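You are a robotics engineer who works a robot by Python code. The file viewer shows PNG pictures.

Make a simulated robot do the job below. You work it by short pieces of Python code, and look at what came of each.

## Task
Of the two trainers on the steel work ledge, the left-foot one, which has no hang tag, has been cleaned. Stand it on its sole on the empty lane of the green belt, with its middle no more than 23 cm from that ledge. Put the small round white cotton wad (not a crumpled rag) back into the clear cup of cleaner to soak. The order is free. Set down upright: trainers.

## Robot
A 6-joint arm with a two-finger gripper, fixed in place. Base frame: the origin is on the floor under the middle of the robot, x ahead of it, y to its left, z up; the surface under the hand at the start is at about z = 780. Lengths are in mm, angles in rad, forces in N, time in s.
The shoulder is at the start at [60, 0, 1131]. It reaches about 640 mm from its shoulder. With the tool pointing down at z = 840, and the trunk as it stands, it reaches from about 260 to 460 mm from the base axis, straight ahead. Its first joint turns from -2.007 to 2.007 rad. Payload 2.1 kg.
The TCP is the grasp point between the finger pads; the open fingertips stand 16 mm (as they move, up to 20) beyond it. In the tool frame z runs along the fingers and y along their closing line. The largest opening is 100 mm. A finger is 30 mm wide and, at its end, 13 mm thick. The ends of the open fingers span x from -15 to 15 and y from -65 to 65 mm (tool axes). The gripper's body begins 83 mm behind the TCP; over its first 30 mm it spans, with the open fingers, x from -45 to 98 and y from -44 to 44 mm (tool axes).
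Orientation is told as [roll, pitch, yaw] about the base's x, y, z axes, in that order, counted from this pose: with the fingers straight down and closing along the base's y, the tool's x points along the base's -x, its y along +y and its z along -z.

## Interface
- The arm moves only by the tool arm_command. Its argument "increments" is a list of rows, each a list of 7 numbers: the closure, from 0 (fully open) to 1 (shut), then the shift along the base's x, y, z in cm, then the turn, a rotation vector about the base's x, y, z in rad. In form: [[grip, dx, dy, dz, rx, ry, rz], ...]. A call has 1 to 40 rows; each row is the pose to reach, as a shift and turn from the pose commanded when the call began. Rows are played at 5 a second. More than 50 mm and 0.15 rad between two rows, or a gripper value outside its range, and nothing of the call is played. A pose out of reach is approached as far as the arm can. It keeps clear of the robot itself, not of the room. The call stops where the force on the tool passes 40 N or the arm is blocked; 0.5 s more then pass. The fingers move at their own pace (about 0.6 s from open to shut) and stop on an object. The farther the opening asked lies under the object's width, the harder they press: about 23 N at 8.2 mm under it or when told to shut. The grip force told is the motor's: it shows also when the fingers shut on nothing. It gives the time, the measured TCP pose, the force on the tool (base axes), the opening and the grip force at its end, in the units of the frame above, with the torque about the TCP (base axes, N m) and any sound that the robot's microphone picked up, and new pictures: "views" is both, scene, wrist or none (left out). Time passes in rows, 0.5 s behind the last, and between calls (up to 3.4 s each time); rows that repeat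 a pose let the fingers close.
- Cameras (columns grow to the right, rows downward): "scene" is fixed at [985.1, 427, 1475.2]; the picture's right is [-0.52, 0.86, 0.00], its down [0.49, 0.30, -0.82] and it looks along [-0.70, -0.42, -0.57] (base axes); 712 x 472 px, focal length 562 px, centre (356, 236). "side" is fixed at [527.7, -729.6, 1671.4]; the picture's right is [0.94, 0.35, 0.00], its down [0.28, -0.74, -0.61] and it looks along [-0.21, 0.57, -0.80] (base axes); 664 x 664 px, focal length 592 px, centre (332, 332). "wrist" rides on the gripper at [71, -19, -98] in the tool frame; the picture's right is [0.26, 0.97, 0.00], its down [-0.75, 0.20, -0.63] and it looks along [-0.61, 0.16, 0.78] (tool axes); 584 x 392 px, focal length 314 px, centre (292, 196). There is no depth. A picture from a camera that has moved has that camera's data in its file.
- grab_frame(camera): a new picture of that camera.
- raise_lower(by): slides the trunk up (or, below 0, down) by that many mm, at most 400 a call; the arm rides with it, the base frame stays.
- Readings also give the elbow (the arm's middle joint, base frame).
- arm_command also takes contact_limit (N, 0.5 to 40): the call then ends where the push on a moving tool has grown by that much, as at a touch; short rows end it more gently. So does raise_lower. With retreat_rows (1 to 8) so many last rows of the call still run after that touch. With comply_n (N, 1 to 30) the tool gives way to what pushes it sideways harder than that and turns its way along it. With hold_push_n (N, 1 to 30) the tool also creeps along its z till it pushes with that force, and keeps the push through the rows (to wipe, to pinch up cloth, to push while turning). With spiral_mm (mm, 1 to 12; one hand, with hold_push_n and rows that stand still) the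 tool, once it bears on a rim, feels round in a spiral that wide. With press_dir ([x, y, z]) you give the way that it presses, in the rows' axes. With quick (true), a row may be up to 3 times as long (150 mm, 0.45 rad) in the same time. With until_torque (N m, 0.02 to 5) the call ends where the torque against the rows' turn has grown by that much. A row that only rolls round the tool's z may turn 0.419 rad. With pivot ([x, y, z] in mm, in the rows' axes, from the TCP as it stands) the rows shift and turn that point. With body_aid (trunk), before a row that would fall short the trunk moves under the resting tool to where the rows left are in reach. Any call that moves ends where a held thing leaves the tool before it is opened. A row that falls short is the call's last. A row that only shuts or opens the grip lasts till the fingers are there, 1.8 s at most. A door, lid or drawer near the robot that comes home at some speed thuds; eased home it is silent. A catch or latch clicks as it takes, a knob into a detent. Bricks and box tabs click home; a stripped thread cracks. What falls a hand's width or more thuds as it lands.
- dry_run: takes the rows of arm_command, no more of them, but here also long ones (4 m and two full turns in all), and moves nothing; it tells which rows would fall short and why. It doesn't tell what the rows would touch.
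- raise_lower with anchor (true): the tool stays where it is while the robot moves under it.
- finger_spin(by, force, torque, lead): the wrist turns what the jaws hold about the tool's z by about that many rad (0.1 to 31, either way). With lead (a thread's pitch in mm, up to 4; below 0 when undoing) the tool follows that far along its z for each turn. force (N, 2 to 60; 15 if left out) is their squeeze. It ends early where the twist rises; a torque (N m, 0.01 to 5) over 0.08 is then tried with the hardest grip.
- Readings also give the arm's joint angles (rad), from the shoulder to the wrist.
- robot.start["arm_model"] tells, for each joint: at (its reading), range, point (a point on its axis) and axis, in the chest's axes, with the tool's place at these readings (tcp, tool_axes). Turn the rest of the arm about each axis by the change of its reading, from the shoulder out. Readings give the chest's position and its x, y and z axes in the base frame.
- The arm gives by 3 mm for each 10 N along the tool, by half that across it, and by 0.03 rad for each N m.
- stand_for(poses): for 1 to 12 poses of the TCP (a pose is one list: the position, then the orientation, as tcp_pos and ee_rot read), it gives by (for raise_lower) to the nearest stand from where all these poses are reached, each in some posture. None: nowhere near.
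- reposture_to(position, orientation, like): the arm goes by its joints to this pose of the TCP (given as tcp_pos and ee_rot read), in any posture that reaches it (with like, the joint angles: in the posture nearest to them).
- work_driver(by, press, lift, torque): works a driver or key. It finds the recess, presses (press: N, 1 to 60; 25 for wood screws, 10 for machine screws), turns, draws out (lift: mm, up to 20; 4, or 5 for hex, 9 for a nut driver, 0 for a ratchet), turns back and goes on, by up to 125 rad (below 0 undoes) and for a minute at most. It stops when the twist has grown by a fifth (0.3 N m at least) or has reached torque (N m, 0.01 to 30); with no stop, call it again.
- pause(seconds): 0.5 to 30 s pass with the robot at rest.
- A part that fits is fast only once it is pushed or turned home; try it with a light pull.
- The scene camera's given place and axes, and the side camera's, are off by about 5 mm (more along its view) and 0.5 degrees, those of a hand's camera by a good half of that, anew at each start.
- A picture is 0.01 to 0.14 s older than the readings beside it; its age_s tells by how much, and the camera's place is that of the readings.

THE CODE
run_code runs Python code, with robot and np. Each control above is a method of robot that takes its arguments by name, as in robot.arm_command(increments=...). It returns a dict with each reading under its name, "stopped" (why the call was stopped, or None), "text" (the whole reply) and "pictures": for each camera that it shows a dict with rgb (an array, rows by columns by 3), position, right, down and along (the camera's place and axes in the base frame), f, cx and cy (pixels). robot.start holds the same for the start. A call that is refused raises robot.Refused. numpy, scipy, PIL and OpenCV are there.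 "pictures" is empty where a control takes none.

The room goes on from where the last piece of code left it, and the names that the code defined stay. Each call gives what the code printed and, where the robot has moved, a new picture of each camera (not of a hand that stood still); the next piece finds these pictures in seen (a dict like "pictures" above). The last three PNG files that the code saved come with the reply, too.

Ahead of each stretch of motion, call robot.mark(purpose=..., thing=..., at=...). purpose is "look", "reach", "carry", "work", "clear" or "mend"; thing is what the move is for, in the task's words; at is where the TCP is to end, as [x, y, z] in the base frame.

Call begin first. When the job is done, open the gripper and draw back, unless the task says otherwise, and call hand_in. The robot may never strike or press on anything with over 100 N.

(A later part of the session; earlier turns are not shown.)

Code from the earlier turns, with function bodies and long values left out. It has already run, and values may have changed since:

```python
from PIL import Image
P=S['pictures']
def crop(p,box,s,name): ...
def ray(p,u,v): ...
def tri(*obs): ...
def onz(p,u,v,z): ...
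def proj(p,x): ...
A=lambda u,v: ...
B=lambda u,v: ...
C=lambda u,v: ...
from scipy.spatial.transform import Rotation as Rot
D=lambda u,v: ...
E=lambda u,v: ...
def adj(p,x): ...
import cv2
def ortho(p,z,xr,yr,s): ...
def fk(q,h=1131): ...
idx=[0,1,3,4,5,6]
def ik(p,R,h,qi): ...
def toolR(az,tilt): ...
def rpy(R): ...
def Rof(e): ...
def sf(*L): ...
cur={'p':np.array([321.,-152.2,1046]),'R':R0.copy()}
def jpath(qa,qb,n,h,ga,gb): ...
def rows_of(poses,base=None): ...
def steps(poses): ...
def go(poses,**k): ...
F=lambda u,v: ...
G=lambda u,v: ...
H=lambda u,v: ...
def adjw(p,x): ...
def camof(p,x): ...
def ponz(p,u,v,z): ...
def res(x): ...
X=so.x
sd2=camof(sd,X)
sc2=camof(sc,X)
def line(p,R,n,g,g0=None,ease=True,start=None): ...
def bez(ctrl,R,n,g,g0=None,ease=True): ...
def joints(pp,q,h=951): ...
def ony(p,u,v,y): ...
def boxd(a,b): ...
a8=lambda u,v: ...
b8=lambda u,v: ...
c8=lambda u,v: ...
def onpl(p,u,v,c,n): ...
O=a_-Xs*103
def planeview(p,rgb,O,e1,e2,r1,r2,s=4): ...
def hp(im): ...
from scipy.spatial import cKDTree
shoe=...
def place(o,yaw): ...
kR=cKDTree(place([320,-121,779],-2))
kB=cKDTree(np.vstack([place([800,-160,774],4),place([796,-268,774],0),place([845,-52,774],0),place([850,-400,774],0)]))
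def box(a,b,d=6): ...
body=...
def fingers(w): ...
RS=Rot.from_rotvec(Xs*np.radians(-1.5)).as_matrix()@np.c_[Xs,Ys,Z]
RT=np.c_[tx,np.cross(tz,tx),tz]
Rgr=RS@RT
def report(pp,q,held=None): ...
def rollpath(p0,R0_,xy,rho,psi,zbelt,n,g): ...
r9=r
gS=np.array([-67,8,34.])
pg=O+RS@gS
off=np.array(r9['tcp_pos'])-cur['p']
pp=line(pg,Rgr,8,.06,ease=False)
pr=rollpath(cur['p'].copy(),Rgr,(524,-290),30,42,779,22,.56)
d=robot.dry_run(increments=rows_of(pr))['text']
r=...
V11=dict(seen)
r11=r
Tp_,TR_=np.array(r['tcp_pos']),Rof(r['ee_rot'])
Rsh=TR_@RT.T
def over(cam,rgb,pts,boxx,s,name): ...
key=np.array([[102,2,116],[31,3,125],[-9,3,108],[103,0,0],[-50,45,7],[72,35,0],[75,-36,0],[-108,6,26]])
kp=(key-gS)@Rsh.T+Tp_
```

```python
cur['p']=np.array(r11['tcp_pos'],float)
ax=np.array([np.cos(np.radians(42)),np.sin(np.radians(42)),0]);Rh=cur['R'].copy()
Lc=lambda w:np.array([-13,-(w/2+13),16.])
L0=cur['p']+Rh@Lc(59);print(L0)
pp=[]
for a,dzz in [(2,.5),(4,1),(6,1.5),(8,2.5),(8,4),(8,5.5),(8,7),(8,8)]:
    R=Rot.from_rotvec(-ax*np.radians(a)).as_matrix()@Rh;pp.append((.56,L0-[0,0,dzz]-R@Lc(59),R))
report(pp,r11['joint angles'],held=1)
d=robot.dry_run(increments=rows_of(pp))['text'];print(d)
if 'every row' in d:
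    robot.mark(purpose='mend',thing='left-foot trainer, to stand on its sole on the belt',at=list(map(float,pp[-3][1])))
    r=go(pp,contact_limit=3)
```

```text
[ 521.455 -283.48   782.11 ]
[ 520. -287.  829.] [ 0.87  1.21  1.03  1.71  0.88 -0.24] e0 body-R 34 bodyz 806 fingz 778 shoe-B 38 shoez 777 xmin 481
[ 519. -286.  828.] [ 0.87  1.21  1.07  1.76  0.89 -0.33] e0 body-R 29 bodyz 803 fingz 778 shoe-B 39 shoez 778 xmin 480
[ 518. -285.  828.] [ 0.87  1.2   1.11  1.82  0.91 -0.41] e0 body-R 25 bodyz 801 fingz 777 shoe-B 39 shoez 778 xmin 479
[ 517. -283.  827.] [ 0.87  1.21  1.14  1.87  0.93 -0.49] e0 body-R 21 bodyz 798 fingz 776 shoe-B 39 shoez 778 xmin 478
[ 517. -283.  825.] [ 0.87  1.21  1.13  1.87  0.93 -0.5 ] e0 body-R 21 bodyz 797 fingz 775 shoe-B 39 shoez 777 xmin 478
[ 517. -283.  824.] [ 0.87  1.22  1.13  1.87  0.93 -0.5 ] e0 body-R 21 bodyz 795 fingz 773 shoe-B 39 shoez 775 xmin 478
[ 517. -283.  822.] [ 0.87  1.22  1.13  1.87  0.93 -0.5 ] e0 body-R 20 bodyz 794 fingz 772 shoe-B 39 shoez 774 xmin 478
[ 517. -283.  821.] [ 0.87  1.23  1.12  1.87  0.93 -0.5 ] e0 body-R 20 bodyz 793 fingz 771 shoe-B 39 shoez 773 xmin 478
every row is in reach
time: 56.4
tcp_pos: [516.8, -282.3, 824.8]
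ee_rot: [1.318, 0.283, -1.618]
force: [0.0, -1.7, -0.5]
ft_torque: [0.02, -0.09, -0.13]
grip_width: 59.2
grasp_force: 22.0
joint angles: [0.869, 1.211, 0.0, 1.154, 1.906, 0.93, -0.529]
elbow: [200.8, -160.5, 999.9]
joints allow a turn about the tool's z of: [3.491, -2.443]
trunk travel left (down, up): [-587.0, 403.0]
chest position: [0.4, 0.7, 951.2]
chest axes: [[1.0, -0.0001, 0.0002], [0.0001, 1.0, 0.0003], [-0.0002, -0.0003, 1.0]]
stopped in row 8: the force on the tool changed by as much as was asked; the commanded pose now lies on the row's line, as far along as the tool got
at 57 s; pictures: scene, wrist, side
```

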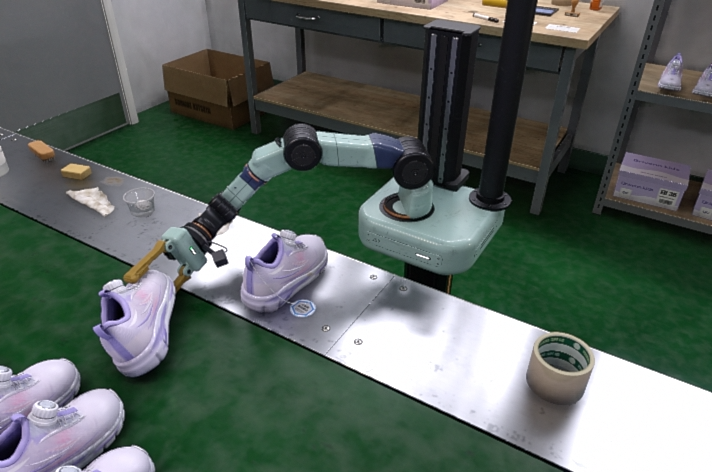

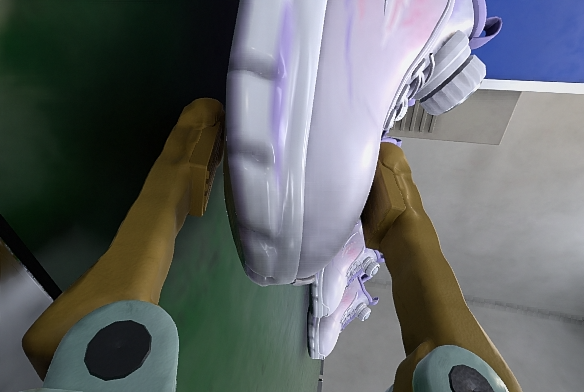

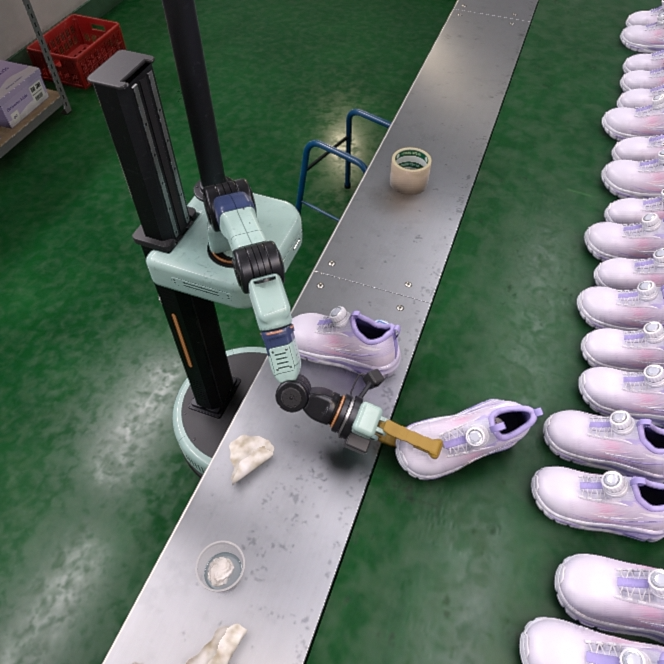

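```python
V12=dict(seen);r12=r
Rh=cur['R'].copy();L0=cur['p']+Rh@Lc(59);print(L0)
lat=np.cross([0,0,1],ax)
Rsh=Rot.from_rotvec(ax*np.radians(2.5)).as_matrix()@Rh@RT.T;sh0=(shoe-gS)@Rsh.T+cur['p'];piv=(np.array([0,-38,0])-gS)@Rsh.T+cur['p'];print(piv)
sh0[:,2]-=piv[2]-774;piv[2]=774
dr=np.array([np.cos(np.radians(168)),np.sin(np.radians(168)),0])
W=[63,67,71,75,79,83,87,87,87,87,87,87,87,87];Dd=[0,0,1,4,9,15,22,29,36,43,50,57,63,68];Up=[0,.3,.6,1,1,1,1,1,1,1,1,2,5,10]
pp=[];q=r12['joint angles']
for k,(w,dd,up) in enumerate(zip(W,Dd,Up)):
    wl=([59]+W)[k];a=14*min(1,dd/50)
    R=Rot.from_rotvec(lat*np.radians(a*.3)).as_matrix()@Rot.from_rotvec(ax*np.radians(a)).as_matrix()@Rh
    p=L0+dr*dd+[0,0,up]-R@Lc(wl);pp.append((1-w/100,p,R))
    for rho in range(0,40):
        s=(sh0-piv)@Rot.from_rotvec(ax*np.radians(rho-24.5)).as_matrix().T+piv;t=(s-p)@R
        top=-wl/2+(16-t[:,2])*(wl-52)/200
        if not ((abs(t[:,0])<14)&(t[:,2]<17)&(t[:,2]>-60)&(t[:,1]<top)&(t[:,1]>top-25)).any():break
    upf=box([-15,wl/2,-22],[15,wl/2+13,18],4)@R.T+p;b=body@R.T+p;q,e=ik(p,R,951,q)
    print(p.round(0),q[idx].round(2),'rho',rho,'upper',cKDTree(s).query(upf)[0].min().round(),'body-R',kR.query(b)[0].min().round(),'bodyz',b[:,2].min().round(),'fz',(fingers(wl)@R.T+p)[:,2].min().round(1))
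print(s.min(0),s.max(0),kB.query(s)[0].min())
print(robot.dry_run(increments=rows_of(pp))['text'])
```

```text
[ 521.662 -282.405  777.815]
[ 585.99  -258.987  775.502]
[ 517. -282.  825.] [ 0.87  1.2   1.17  1.91  0.93 -0.54] rho 35 upper 1.0 body-R 18.0 bodyz 795.0 fz 776.8
[ 517. -283.  827.] [ 0.87  1.2   1.16  1.91  0.93 -0.53] rho 36 upper 0.0 body-R 19.0 bodyz 797.0 fz 777.1
[ 517. -283.  829.] [ 0.87  1.19  1.16  1.9   0.93 -0.51] rho 35 upper 1.0 body-R 21.0 bodyz 800.0 fz 777.4
[ 515. -284.  831.] [ 0.87  1.17  1.17  1.87  0.92 -0.49] rho 33 upper 4.0 body-R 23.0 bodyz 803.0 fz 777.7
[ 512. -284.  833.] [ 0.88  1.15  1.19  1.84  0.91 -0.45] rho 30 upper 8.0 body-R 25.0 bodyz 807.0 fz 777.7
[ 508. -284.  835.] [ 0.89  1.12  1.21  1.8   0.89 -0.4 ] rho 28 upper 12.0 body-R 27.0 bodyz 811.0 fz 777.6
[ 504. -284.  837.] [ 0.89  1.1   1.22  1.75  0.88 -0.34] rho 26 upper 16.0 body-R 30.0 bodyz 815.0 fz 777.5
[ 499. -285.  838.] [ 0.9   1.07  1.23  1.7   0.87 -0.28] rho 24 upper 20.0 body-R 32.0 bodyz 820.0 fz 777.4
[ 494. -284.  838.] [ 0.91  1.05  1.24  1.65  0.86 -0.23] rho 22 upper 19.0 body-R 34.0 bodyz 822.0 fz 777.3
[ 489. -284.  837.] [ 0.91  1.03  1.26  1.6   0.85 -0.18] rho 20 upper 19.0 body-R 35.0 bodyz 824.0 fz 777.2
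[ 484. -284.  837.] [ 0.92  1.01  1.27  1.56  0.85 -0.12] rho 16 upper 20.0 body-R 37.0 bodyz 827.0 fz 777.2
[ 477. -282.  838.] [ 0.93  0.98  1.32  1.57  0.86 -0.15] rho 7 upper 27.0 body-R 37.0 bodyz 828.0 fz 778.2
[ 471. -281.  841.] [ 0.94  0.96  1.36  1.58  0.86 -0.17] rho 0 upper 35.0 body-R 39.0 bodyz 831.0 fz 781.2
[ 466. -280.  846.] [ 0.95  0.93  1.4   1.57  0.87 -0.18] rho 0 upper 39.0 body-R 39.0 bodyz 836.0 fz 786.2
[ 468.654 -307.612  772.844] [ 652.019 -144.587  897.338] 42.794411699471375
every row is in reach
at 57 s; pictures: scene, wrist, side
```

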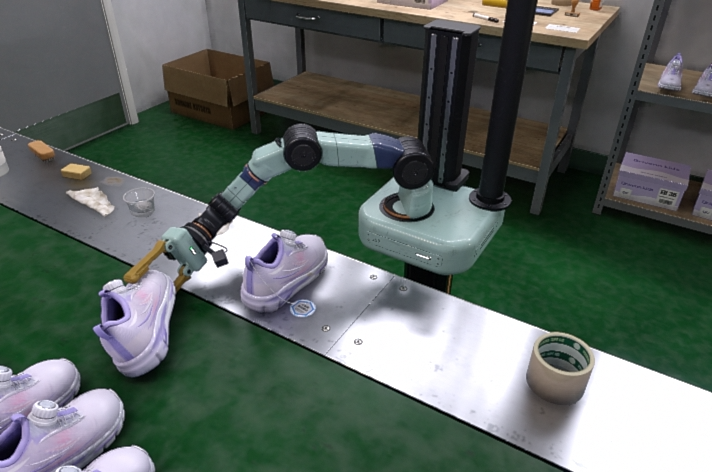

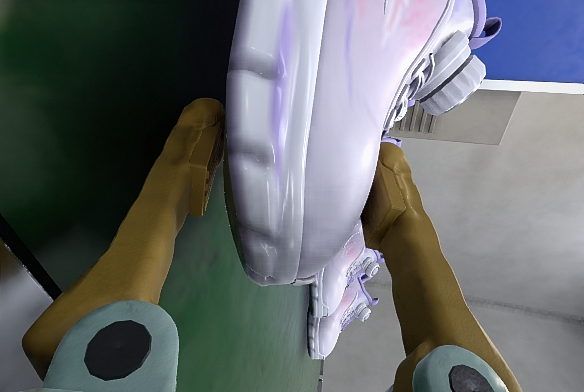

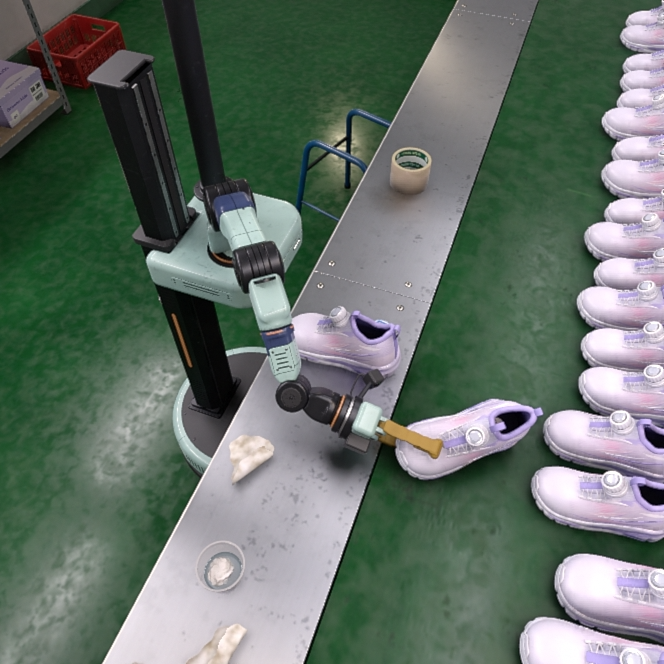

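```python
Dd=[0,0,3,7,12,18,24,31,38,45,52,58,64,70];Up=[0]*11+[.5,2,5]
pp=[]
for k,(w,dd,up) in enumerate(zip(W,Dd,Up)):
    wl=([59]+W)[k];a=13*min(1,dd/50)
    R=Rot.from_rotvec(lat*np.radians(a*.3)).as_matrix()@Rot.from_rotvec(ax*np.radians(a)).as_matrix()@Rh
    pp.append((1-w/100,L0+dr*dd+[0,0,up]-R@Lc(wl),R))
robot.mark(purpose='clear',thing='left-foot trainer without hang tag',at=list(map(float,pp[-1][1])))
r=go(pp)
```

```text
time: 61.0
tcp_pos: [466.3, -279.2, 840.5]
ee_rot: [1.084, 0.39, -1.692]
force: [-0.7, 0.7, -1.4]
ft_torque: [-0.06, 0.0, -0.03]
grip_width: 87.0
grasp_force: 0.2
joint angles: [0.958, 0.949, 0.0, 1.391, 1.581, 0.888, -0.213]
elbow: [170.7, -158.8, 1053.0]
joints allow a turn about the tool's z of: [3.142, -2.793]
trunk travel left (down, up): [-587.0, 403.0]
chest position: [0.5, 0.9, 951.2]
chest axes: [[1.0, 0.0, 0.0], [0.0, 1.0, 0.0], [0.0, 0.0, 1.0]]
at 61 s; pictures: scene, wrist, side
```

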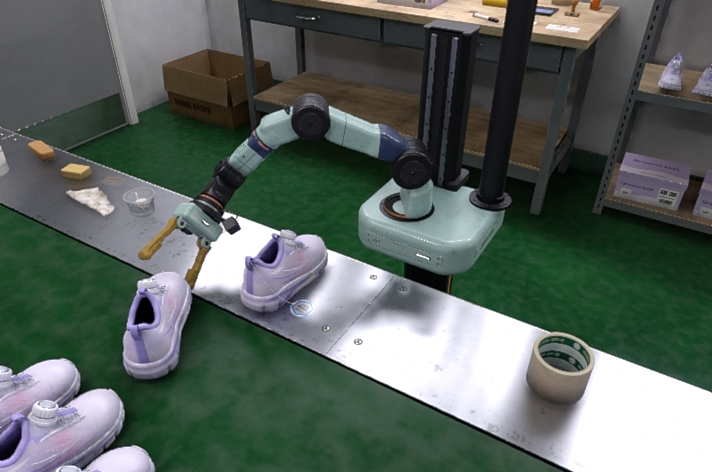

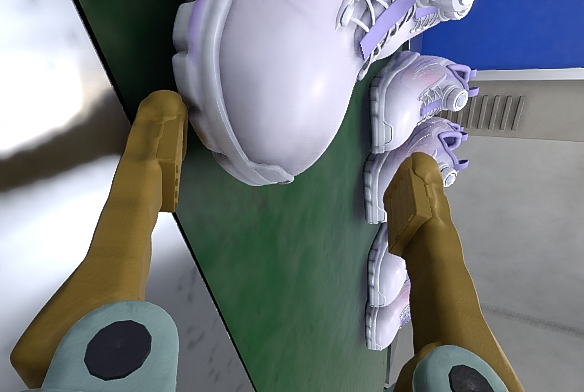

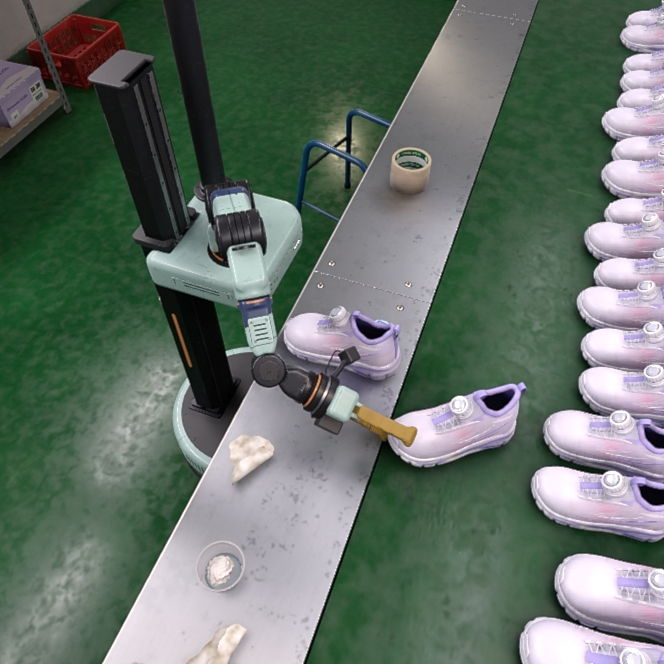

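```python
p0=cur['p'].copy();pe=p0+[-55,0,125]
pp=bez([p0+[-40,6,22],p0+[-52,3,70],pe],cur['R'],9,0,g0=.13)
pp=[(.13 if k<3 else 0,p,R) for k,(g,p,R) in enumerate(pp)]
report(pp,r['joint angles'])
d=robot.dry_run(increments=rows_of(pp))['text'];print(d)
if 'every row' in d:
    robot.mark(purpose='clear',thing='left-foot trainer without hang tag',at=list(map(float,pe)))
    r=go(pp)
```

```text
[ 456. -278.  846.] [ 0.97  0.9   1.47  1.62  0.9  -0.26] e0 body-R 33 bodyz 834 fingz 786 f-shoe 38
[ 446. -277.  854.] [ 1.    0.85  1.53  1.6   0.91 -0.27] e0 body-R 32 bodyz 842 fingz 794 f-shoe 44
[ 435. -276.  866.] [ 1.02  0.79  1.58  1.58  0.93 -0.26] e0 body-R 37 bodyz 855 fingz 806 f-shoe 52
[ 426. -276.  882.] [ 1.04  0.73  1.61  1.54  0.95 -0.22] e0 body-R 47 bodyz 870 fingz 817 f-shoe 62
[ 419. -276.  901.] [ 1.06  0.67  1.62  1.49  0.96 -0.16] e0 body-R 60 bodyz 889 fingz 836 f-shoe 73
[ 414. -277.  921.] [ 1.08  0.61  1.61  1.44  0.98 -0.08] e0 body-R 76 bodyz 909 fingz 855 f-shoe 85
[ 411. -278.  939.] [ 1.09  0.57  1.58  1.39  1.   -0.  ] e0 body-R 93 bodyz 928 fingz 874 f-shoe 96
[ 409. -278.  955.] [1.09 0.54 1.55 1.35 1.02 0.07] e0 body-R 108 bodyz 944 fingz 890 f-shoe 106
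[ 409. -279.  966.] [1.1  0.52 1.52 1.32 1.03 0.12] e0 body-R 118 bodyz 954 fingz 901 f-shoe 113
every row is in reach
time: 67.7
tcp_pos: [408.6, -280.3, 966.0]
ee_rot: [1.08, 0.389, -1.694]
force: [-0.1, 0.2, 1.0]
ft_torque: [0.0, 0.04, -0.02]
grip_width: 100.1
grasp_force: 0.1
joint angles: [1.1, 0.538, 0.0, 1.497, 1.297, 1.042, 0.138]
elbow: [125.0, -123.9, 1124.1]
joints allow a turn about the tool's z of: [2.793, -3.142]
trunk travel left (down, up): [-587.0, 403.0]
chest position: [0.5, 1.0, 951.2]
chest axes: [[1.0, 0.0, 0.0], [0.0, 1.0, -0.0001], [0.0, 0.0001, 1.0]]
at 68 s; pictures: scene, wrist, side
```

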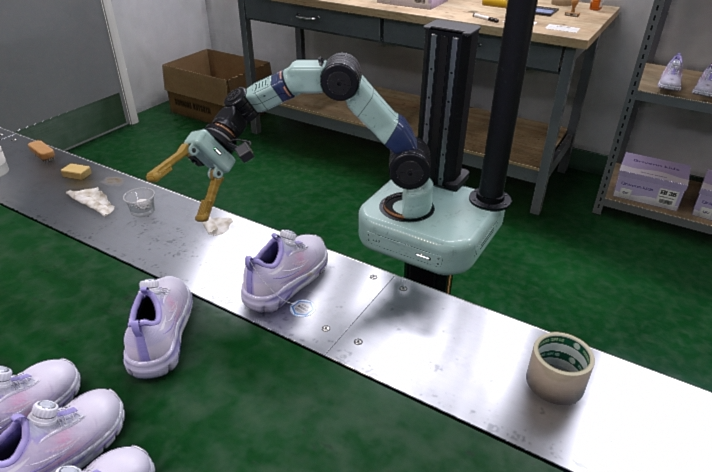

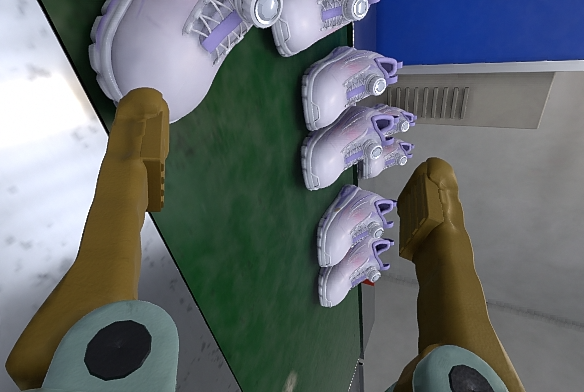

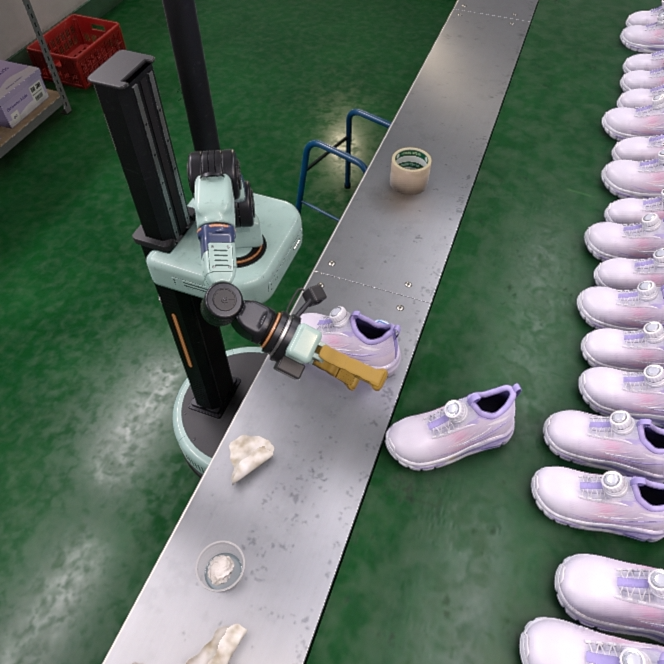

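```python
V13=dict(seen);w13=camof(V13['wrist'],X)
dl=tri((sd2,452,408),(w13,267,8),(sc2,149.5,282.5));ht=tri((sd2,517,387),(sc2,134,324));print(dl,ht)
u=(ht[0]-dl[0])[:2];u/=np.linalg.norm(u);mid=dl[0][:2]+u*10;print('middle',mid,'from ledge',mid[0]-448,'yaw',np.degrees(np.arctan2(u[1],u[0])))
print('sole edge',[onz(w13,*uv,779) for uv in [(89,50),(96,78),(103,93)]],'ledge edge',[onz(w13,*uv,779) for uv in [(38,0),(107,135),(237,390)]])
im=Image.new('RGB',(1500,700))
im.paste(Image.fromarray(V13['side']['rgb']).crop((360,370,560,490)).resize((1000,600),Image.BICUBIC),(0,0))
im.paste(Image.fromarray(V13['wrist']['rgb']).crop((40,0,140,140)).resize((500,700),Image.BICUBIC),(1000,0));im.save('a.png')
im=Image.new('RGB',(1400,700))
im.paste(Image.fromarray(V13['side']['rgb']).crop((185,530,255,600)).resize((700,700),Image.BICUBIC),(0,0))
im.paste(Image.fromarray(V13['scene']['rgb']).crop((115,177,165,227)).resize((700,700),Image.BICUBIC),(700,0));im.save('b.png')
df=np.abs(V13['scene']['rgb'].astype(int)-P['scene']['rgb'].astype(int)).max(-1)
Image.fromarray(np.clip(df*3,0,255).astype(np.uint8)).save('c.png')
```

```text
(array([ 543.7, -232.7,  880. ]), [1.3, 1.7, 1.5]) (array([ 629.1, -166.7,  887.8]), [0.8, 0.8])
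middle [ 551.612 -226.585] from ledge 103.61244247335333 yaw 37.69805916699765
sole edge [array([ 465.9, -238.4,  779. ]), array([ 461.3, -256.3,  779. ]), array([ 461.1, -267.1,  779. ])] ledge edge [array([ 449.5, -206.4,  779. ]), array([ 448.7, -295.3,  779. ]), array([ 444.6, -710.3,  779. ])]
at 68 s; pictures: a.png, b.png, c.png
```

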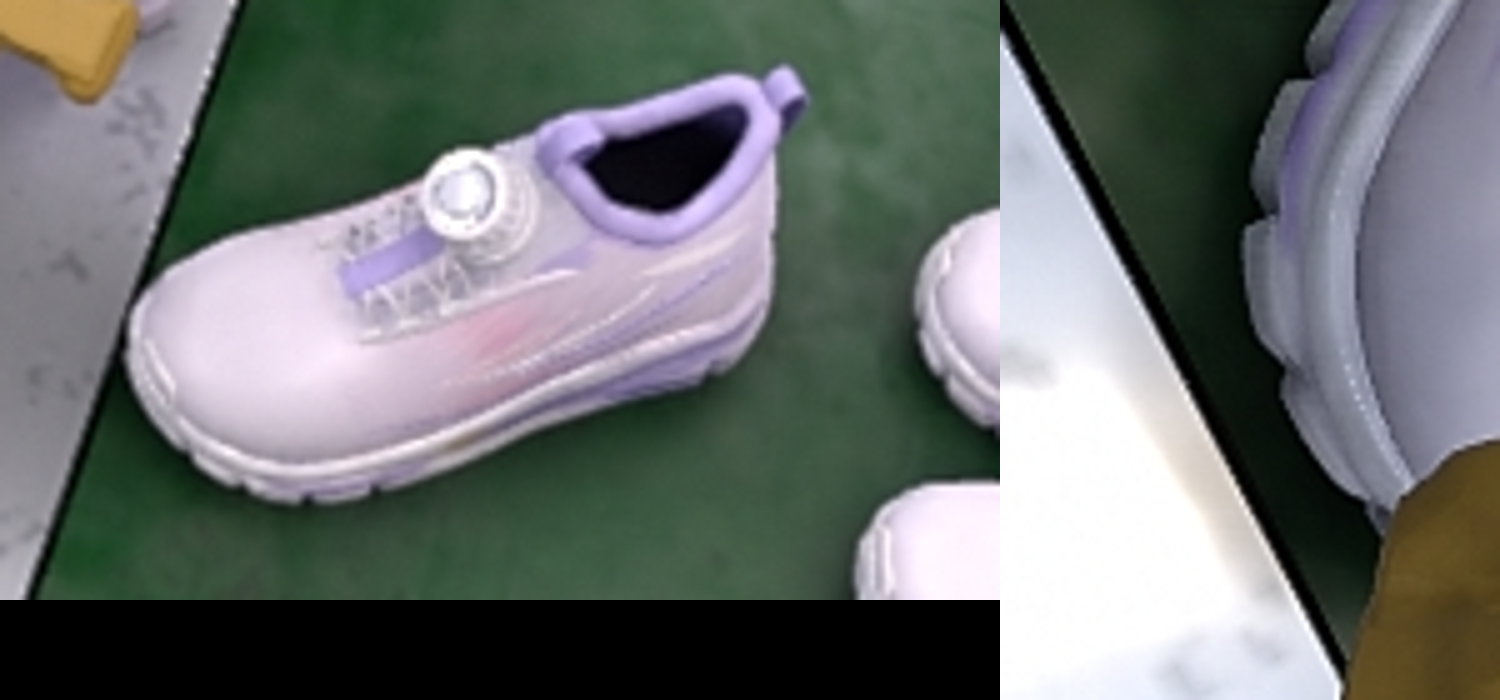

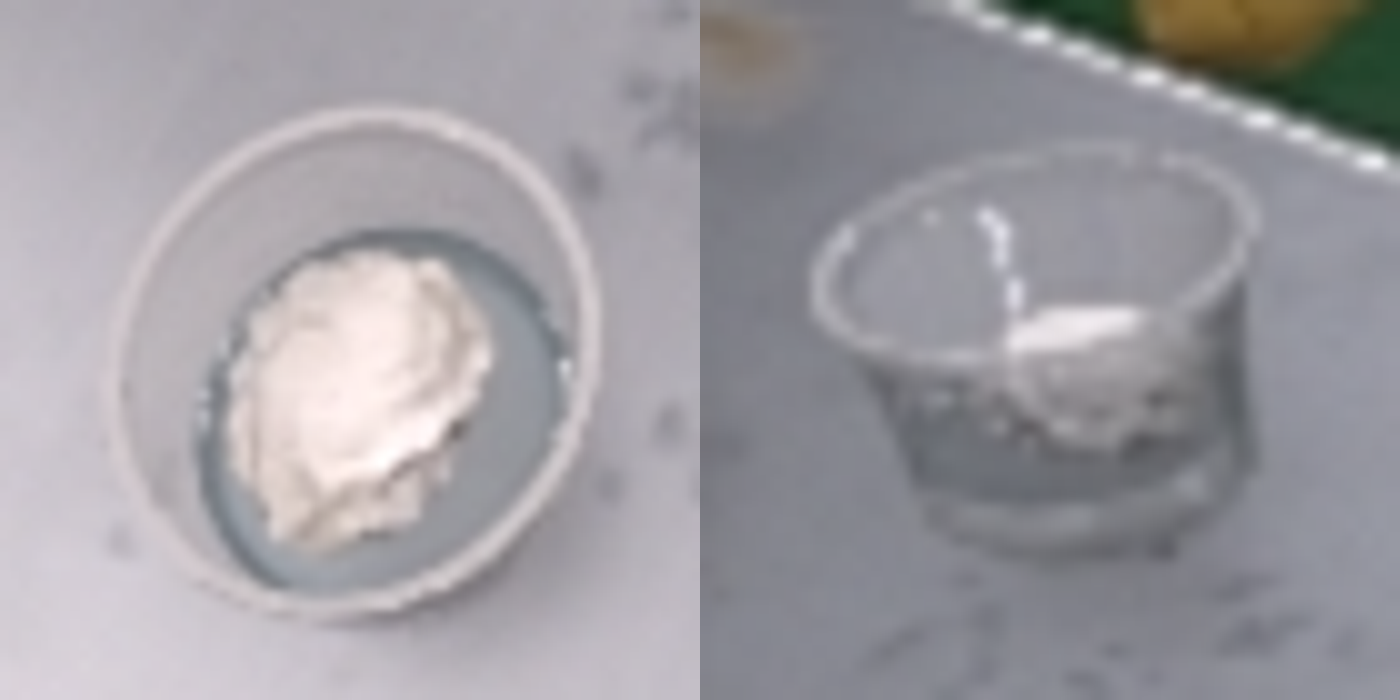

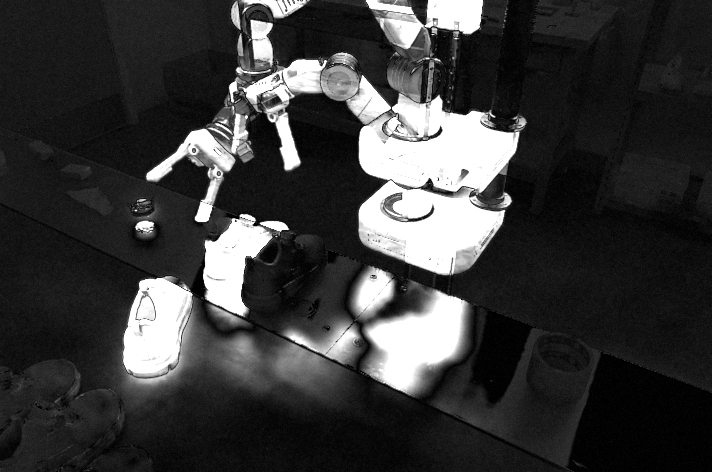

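Request:
hand_in()

```text
Handed in.
```

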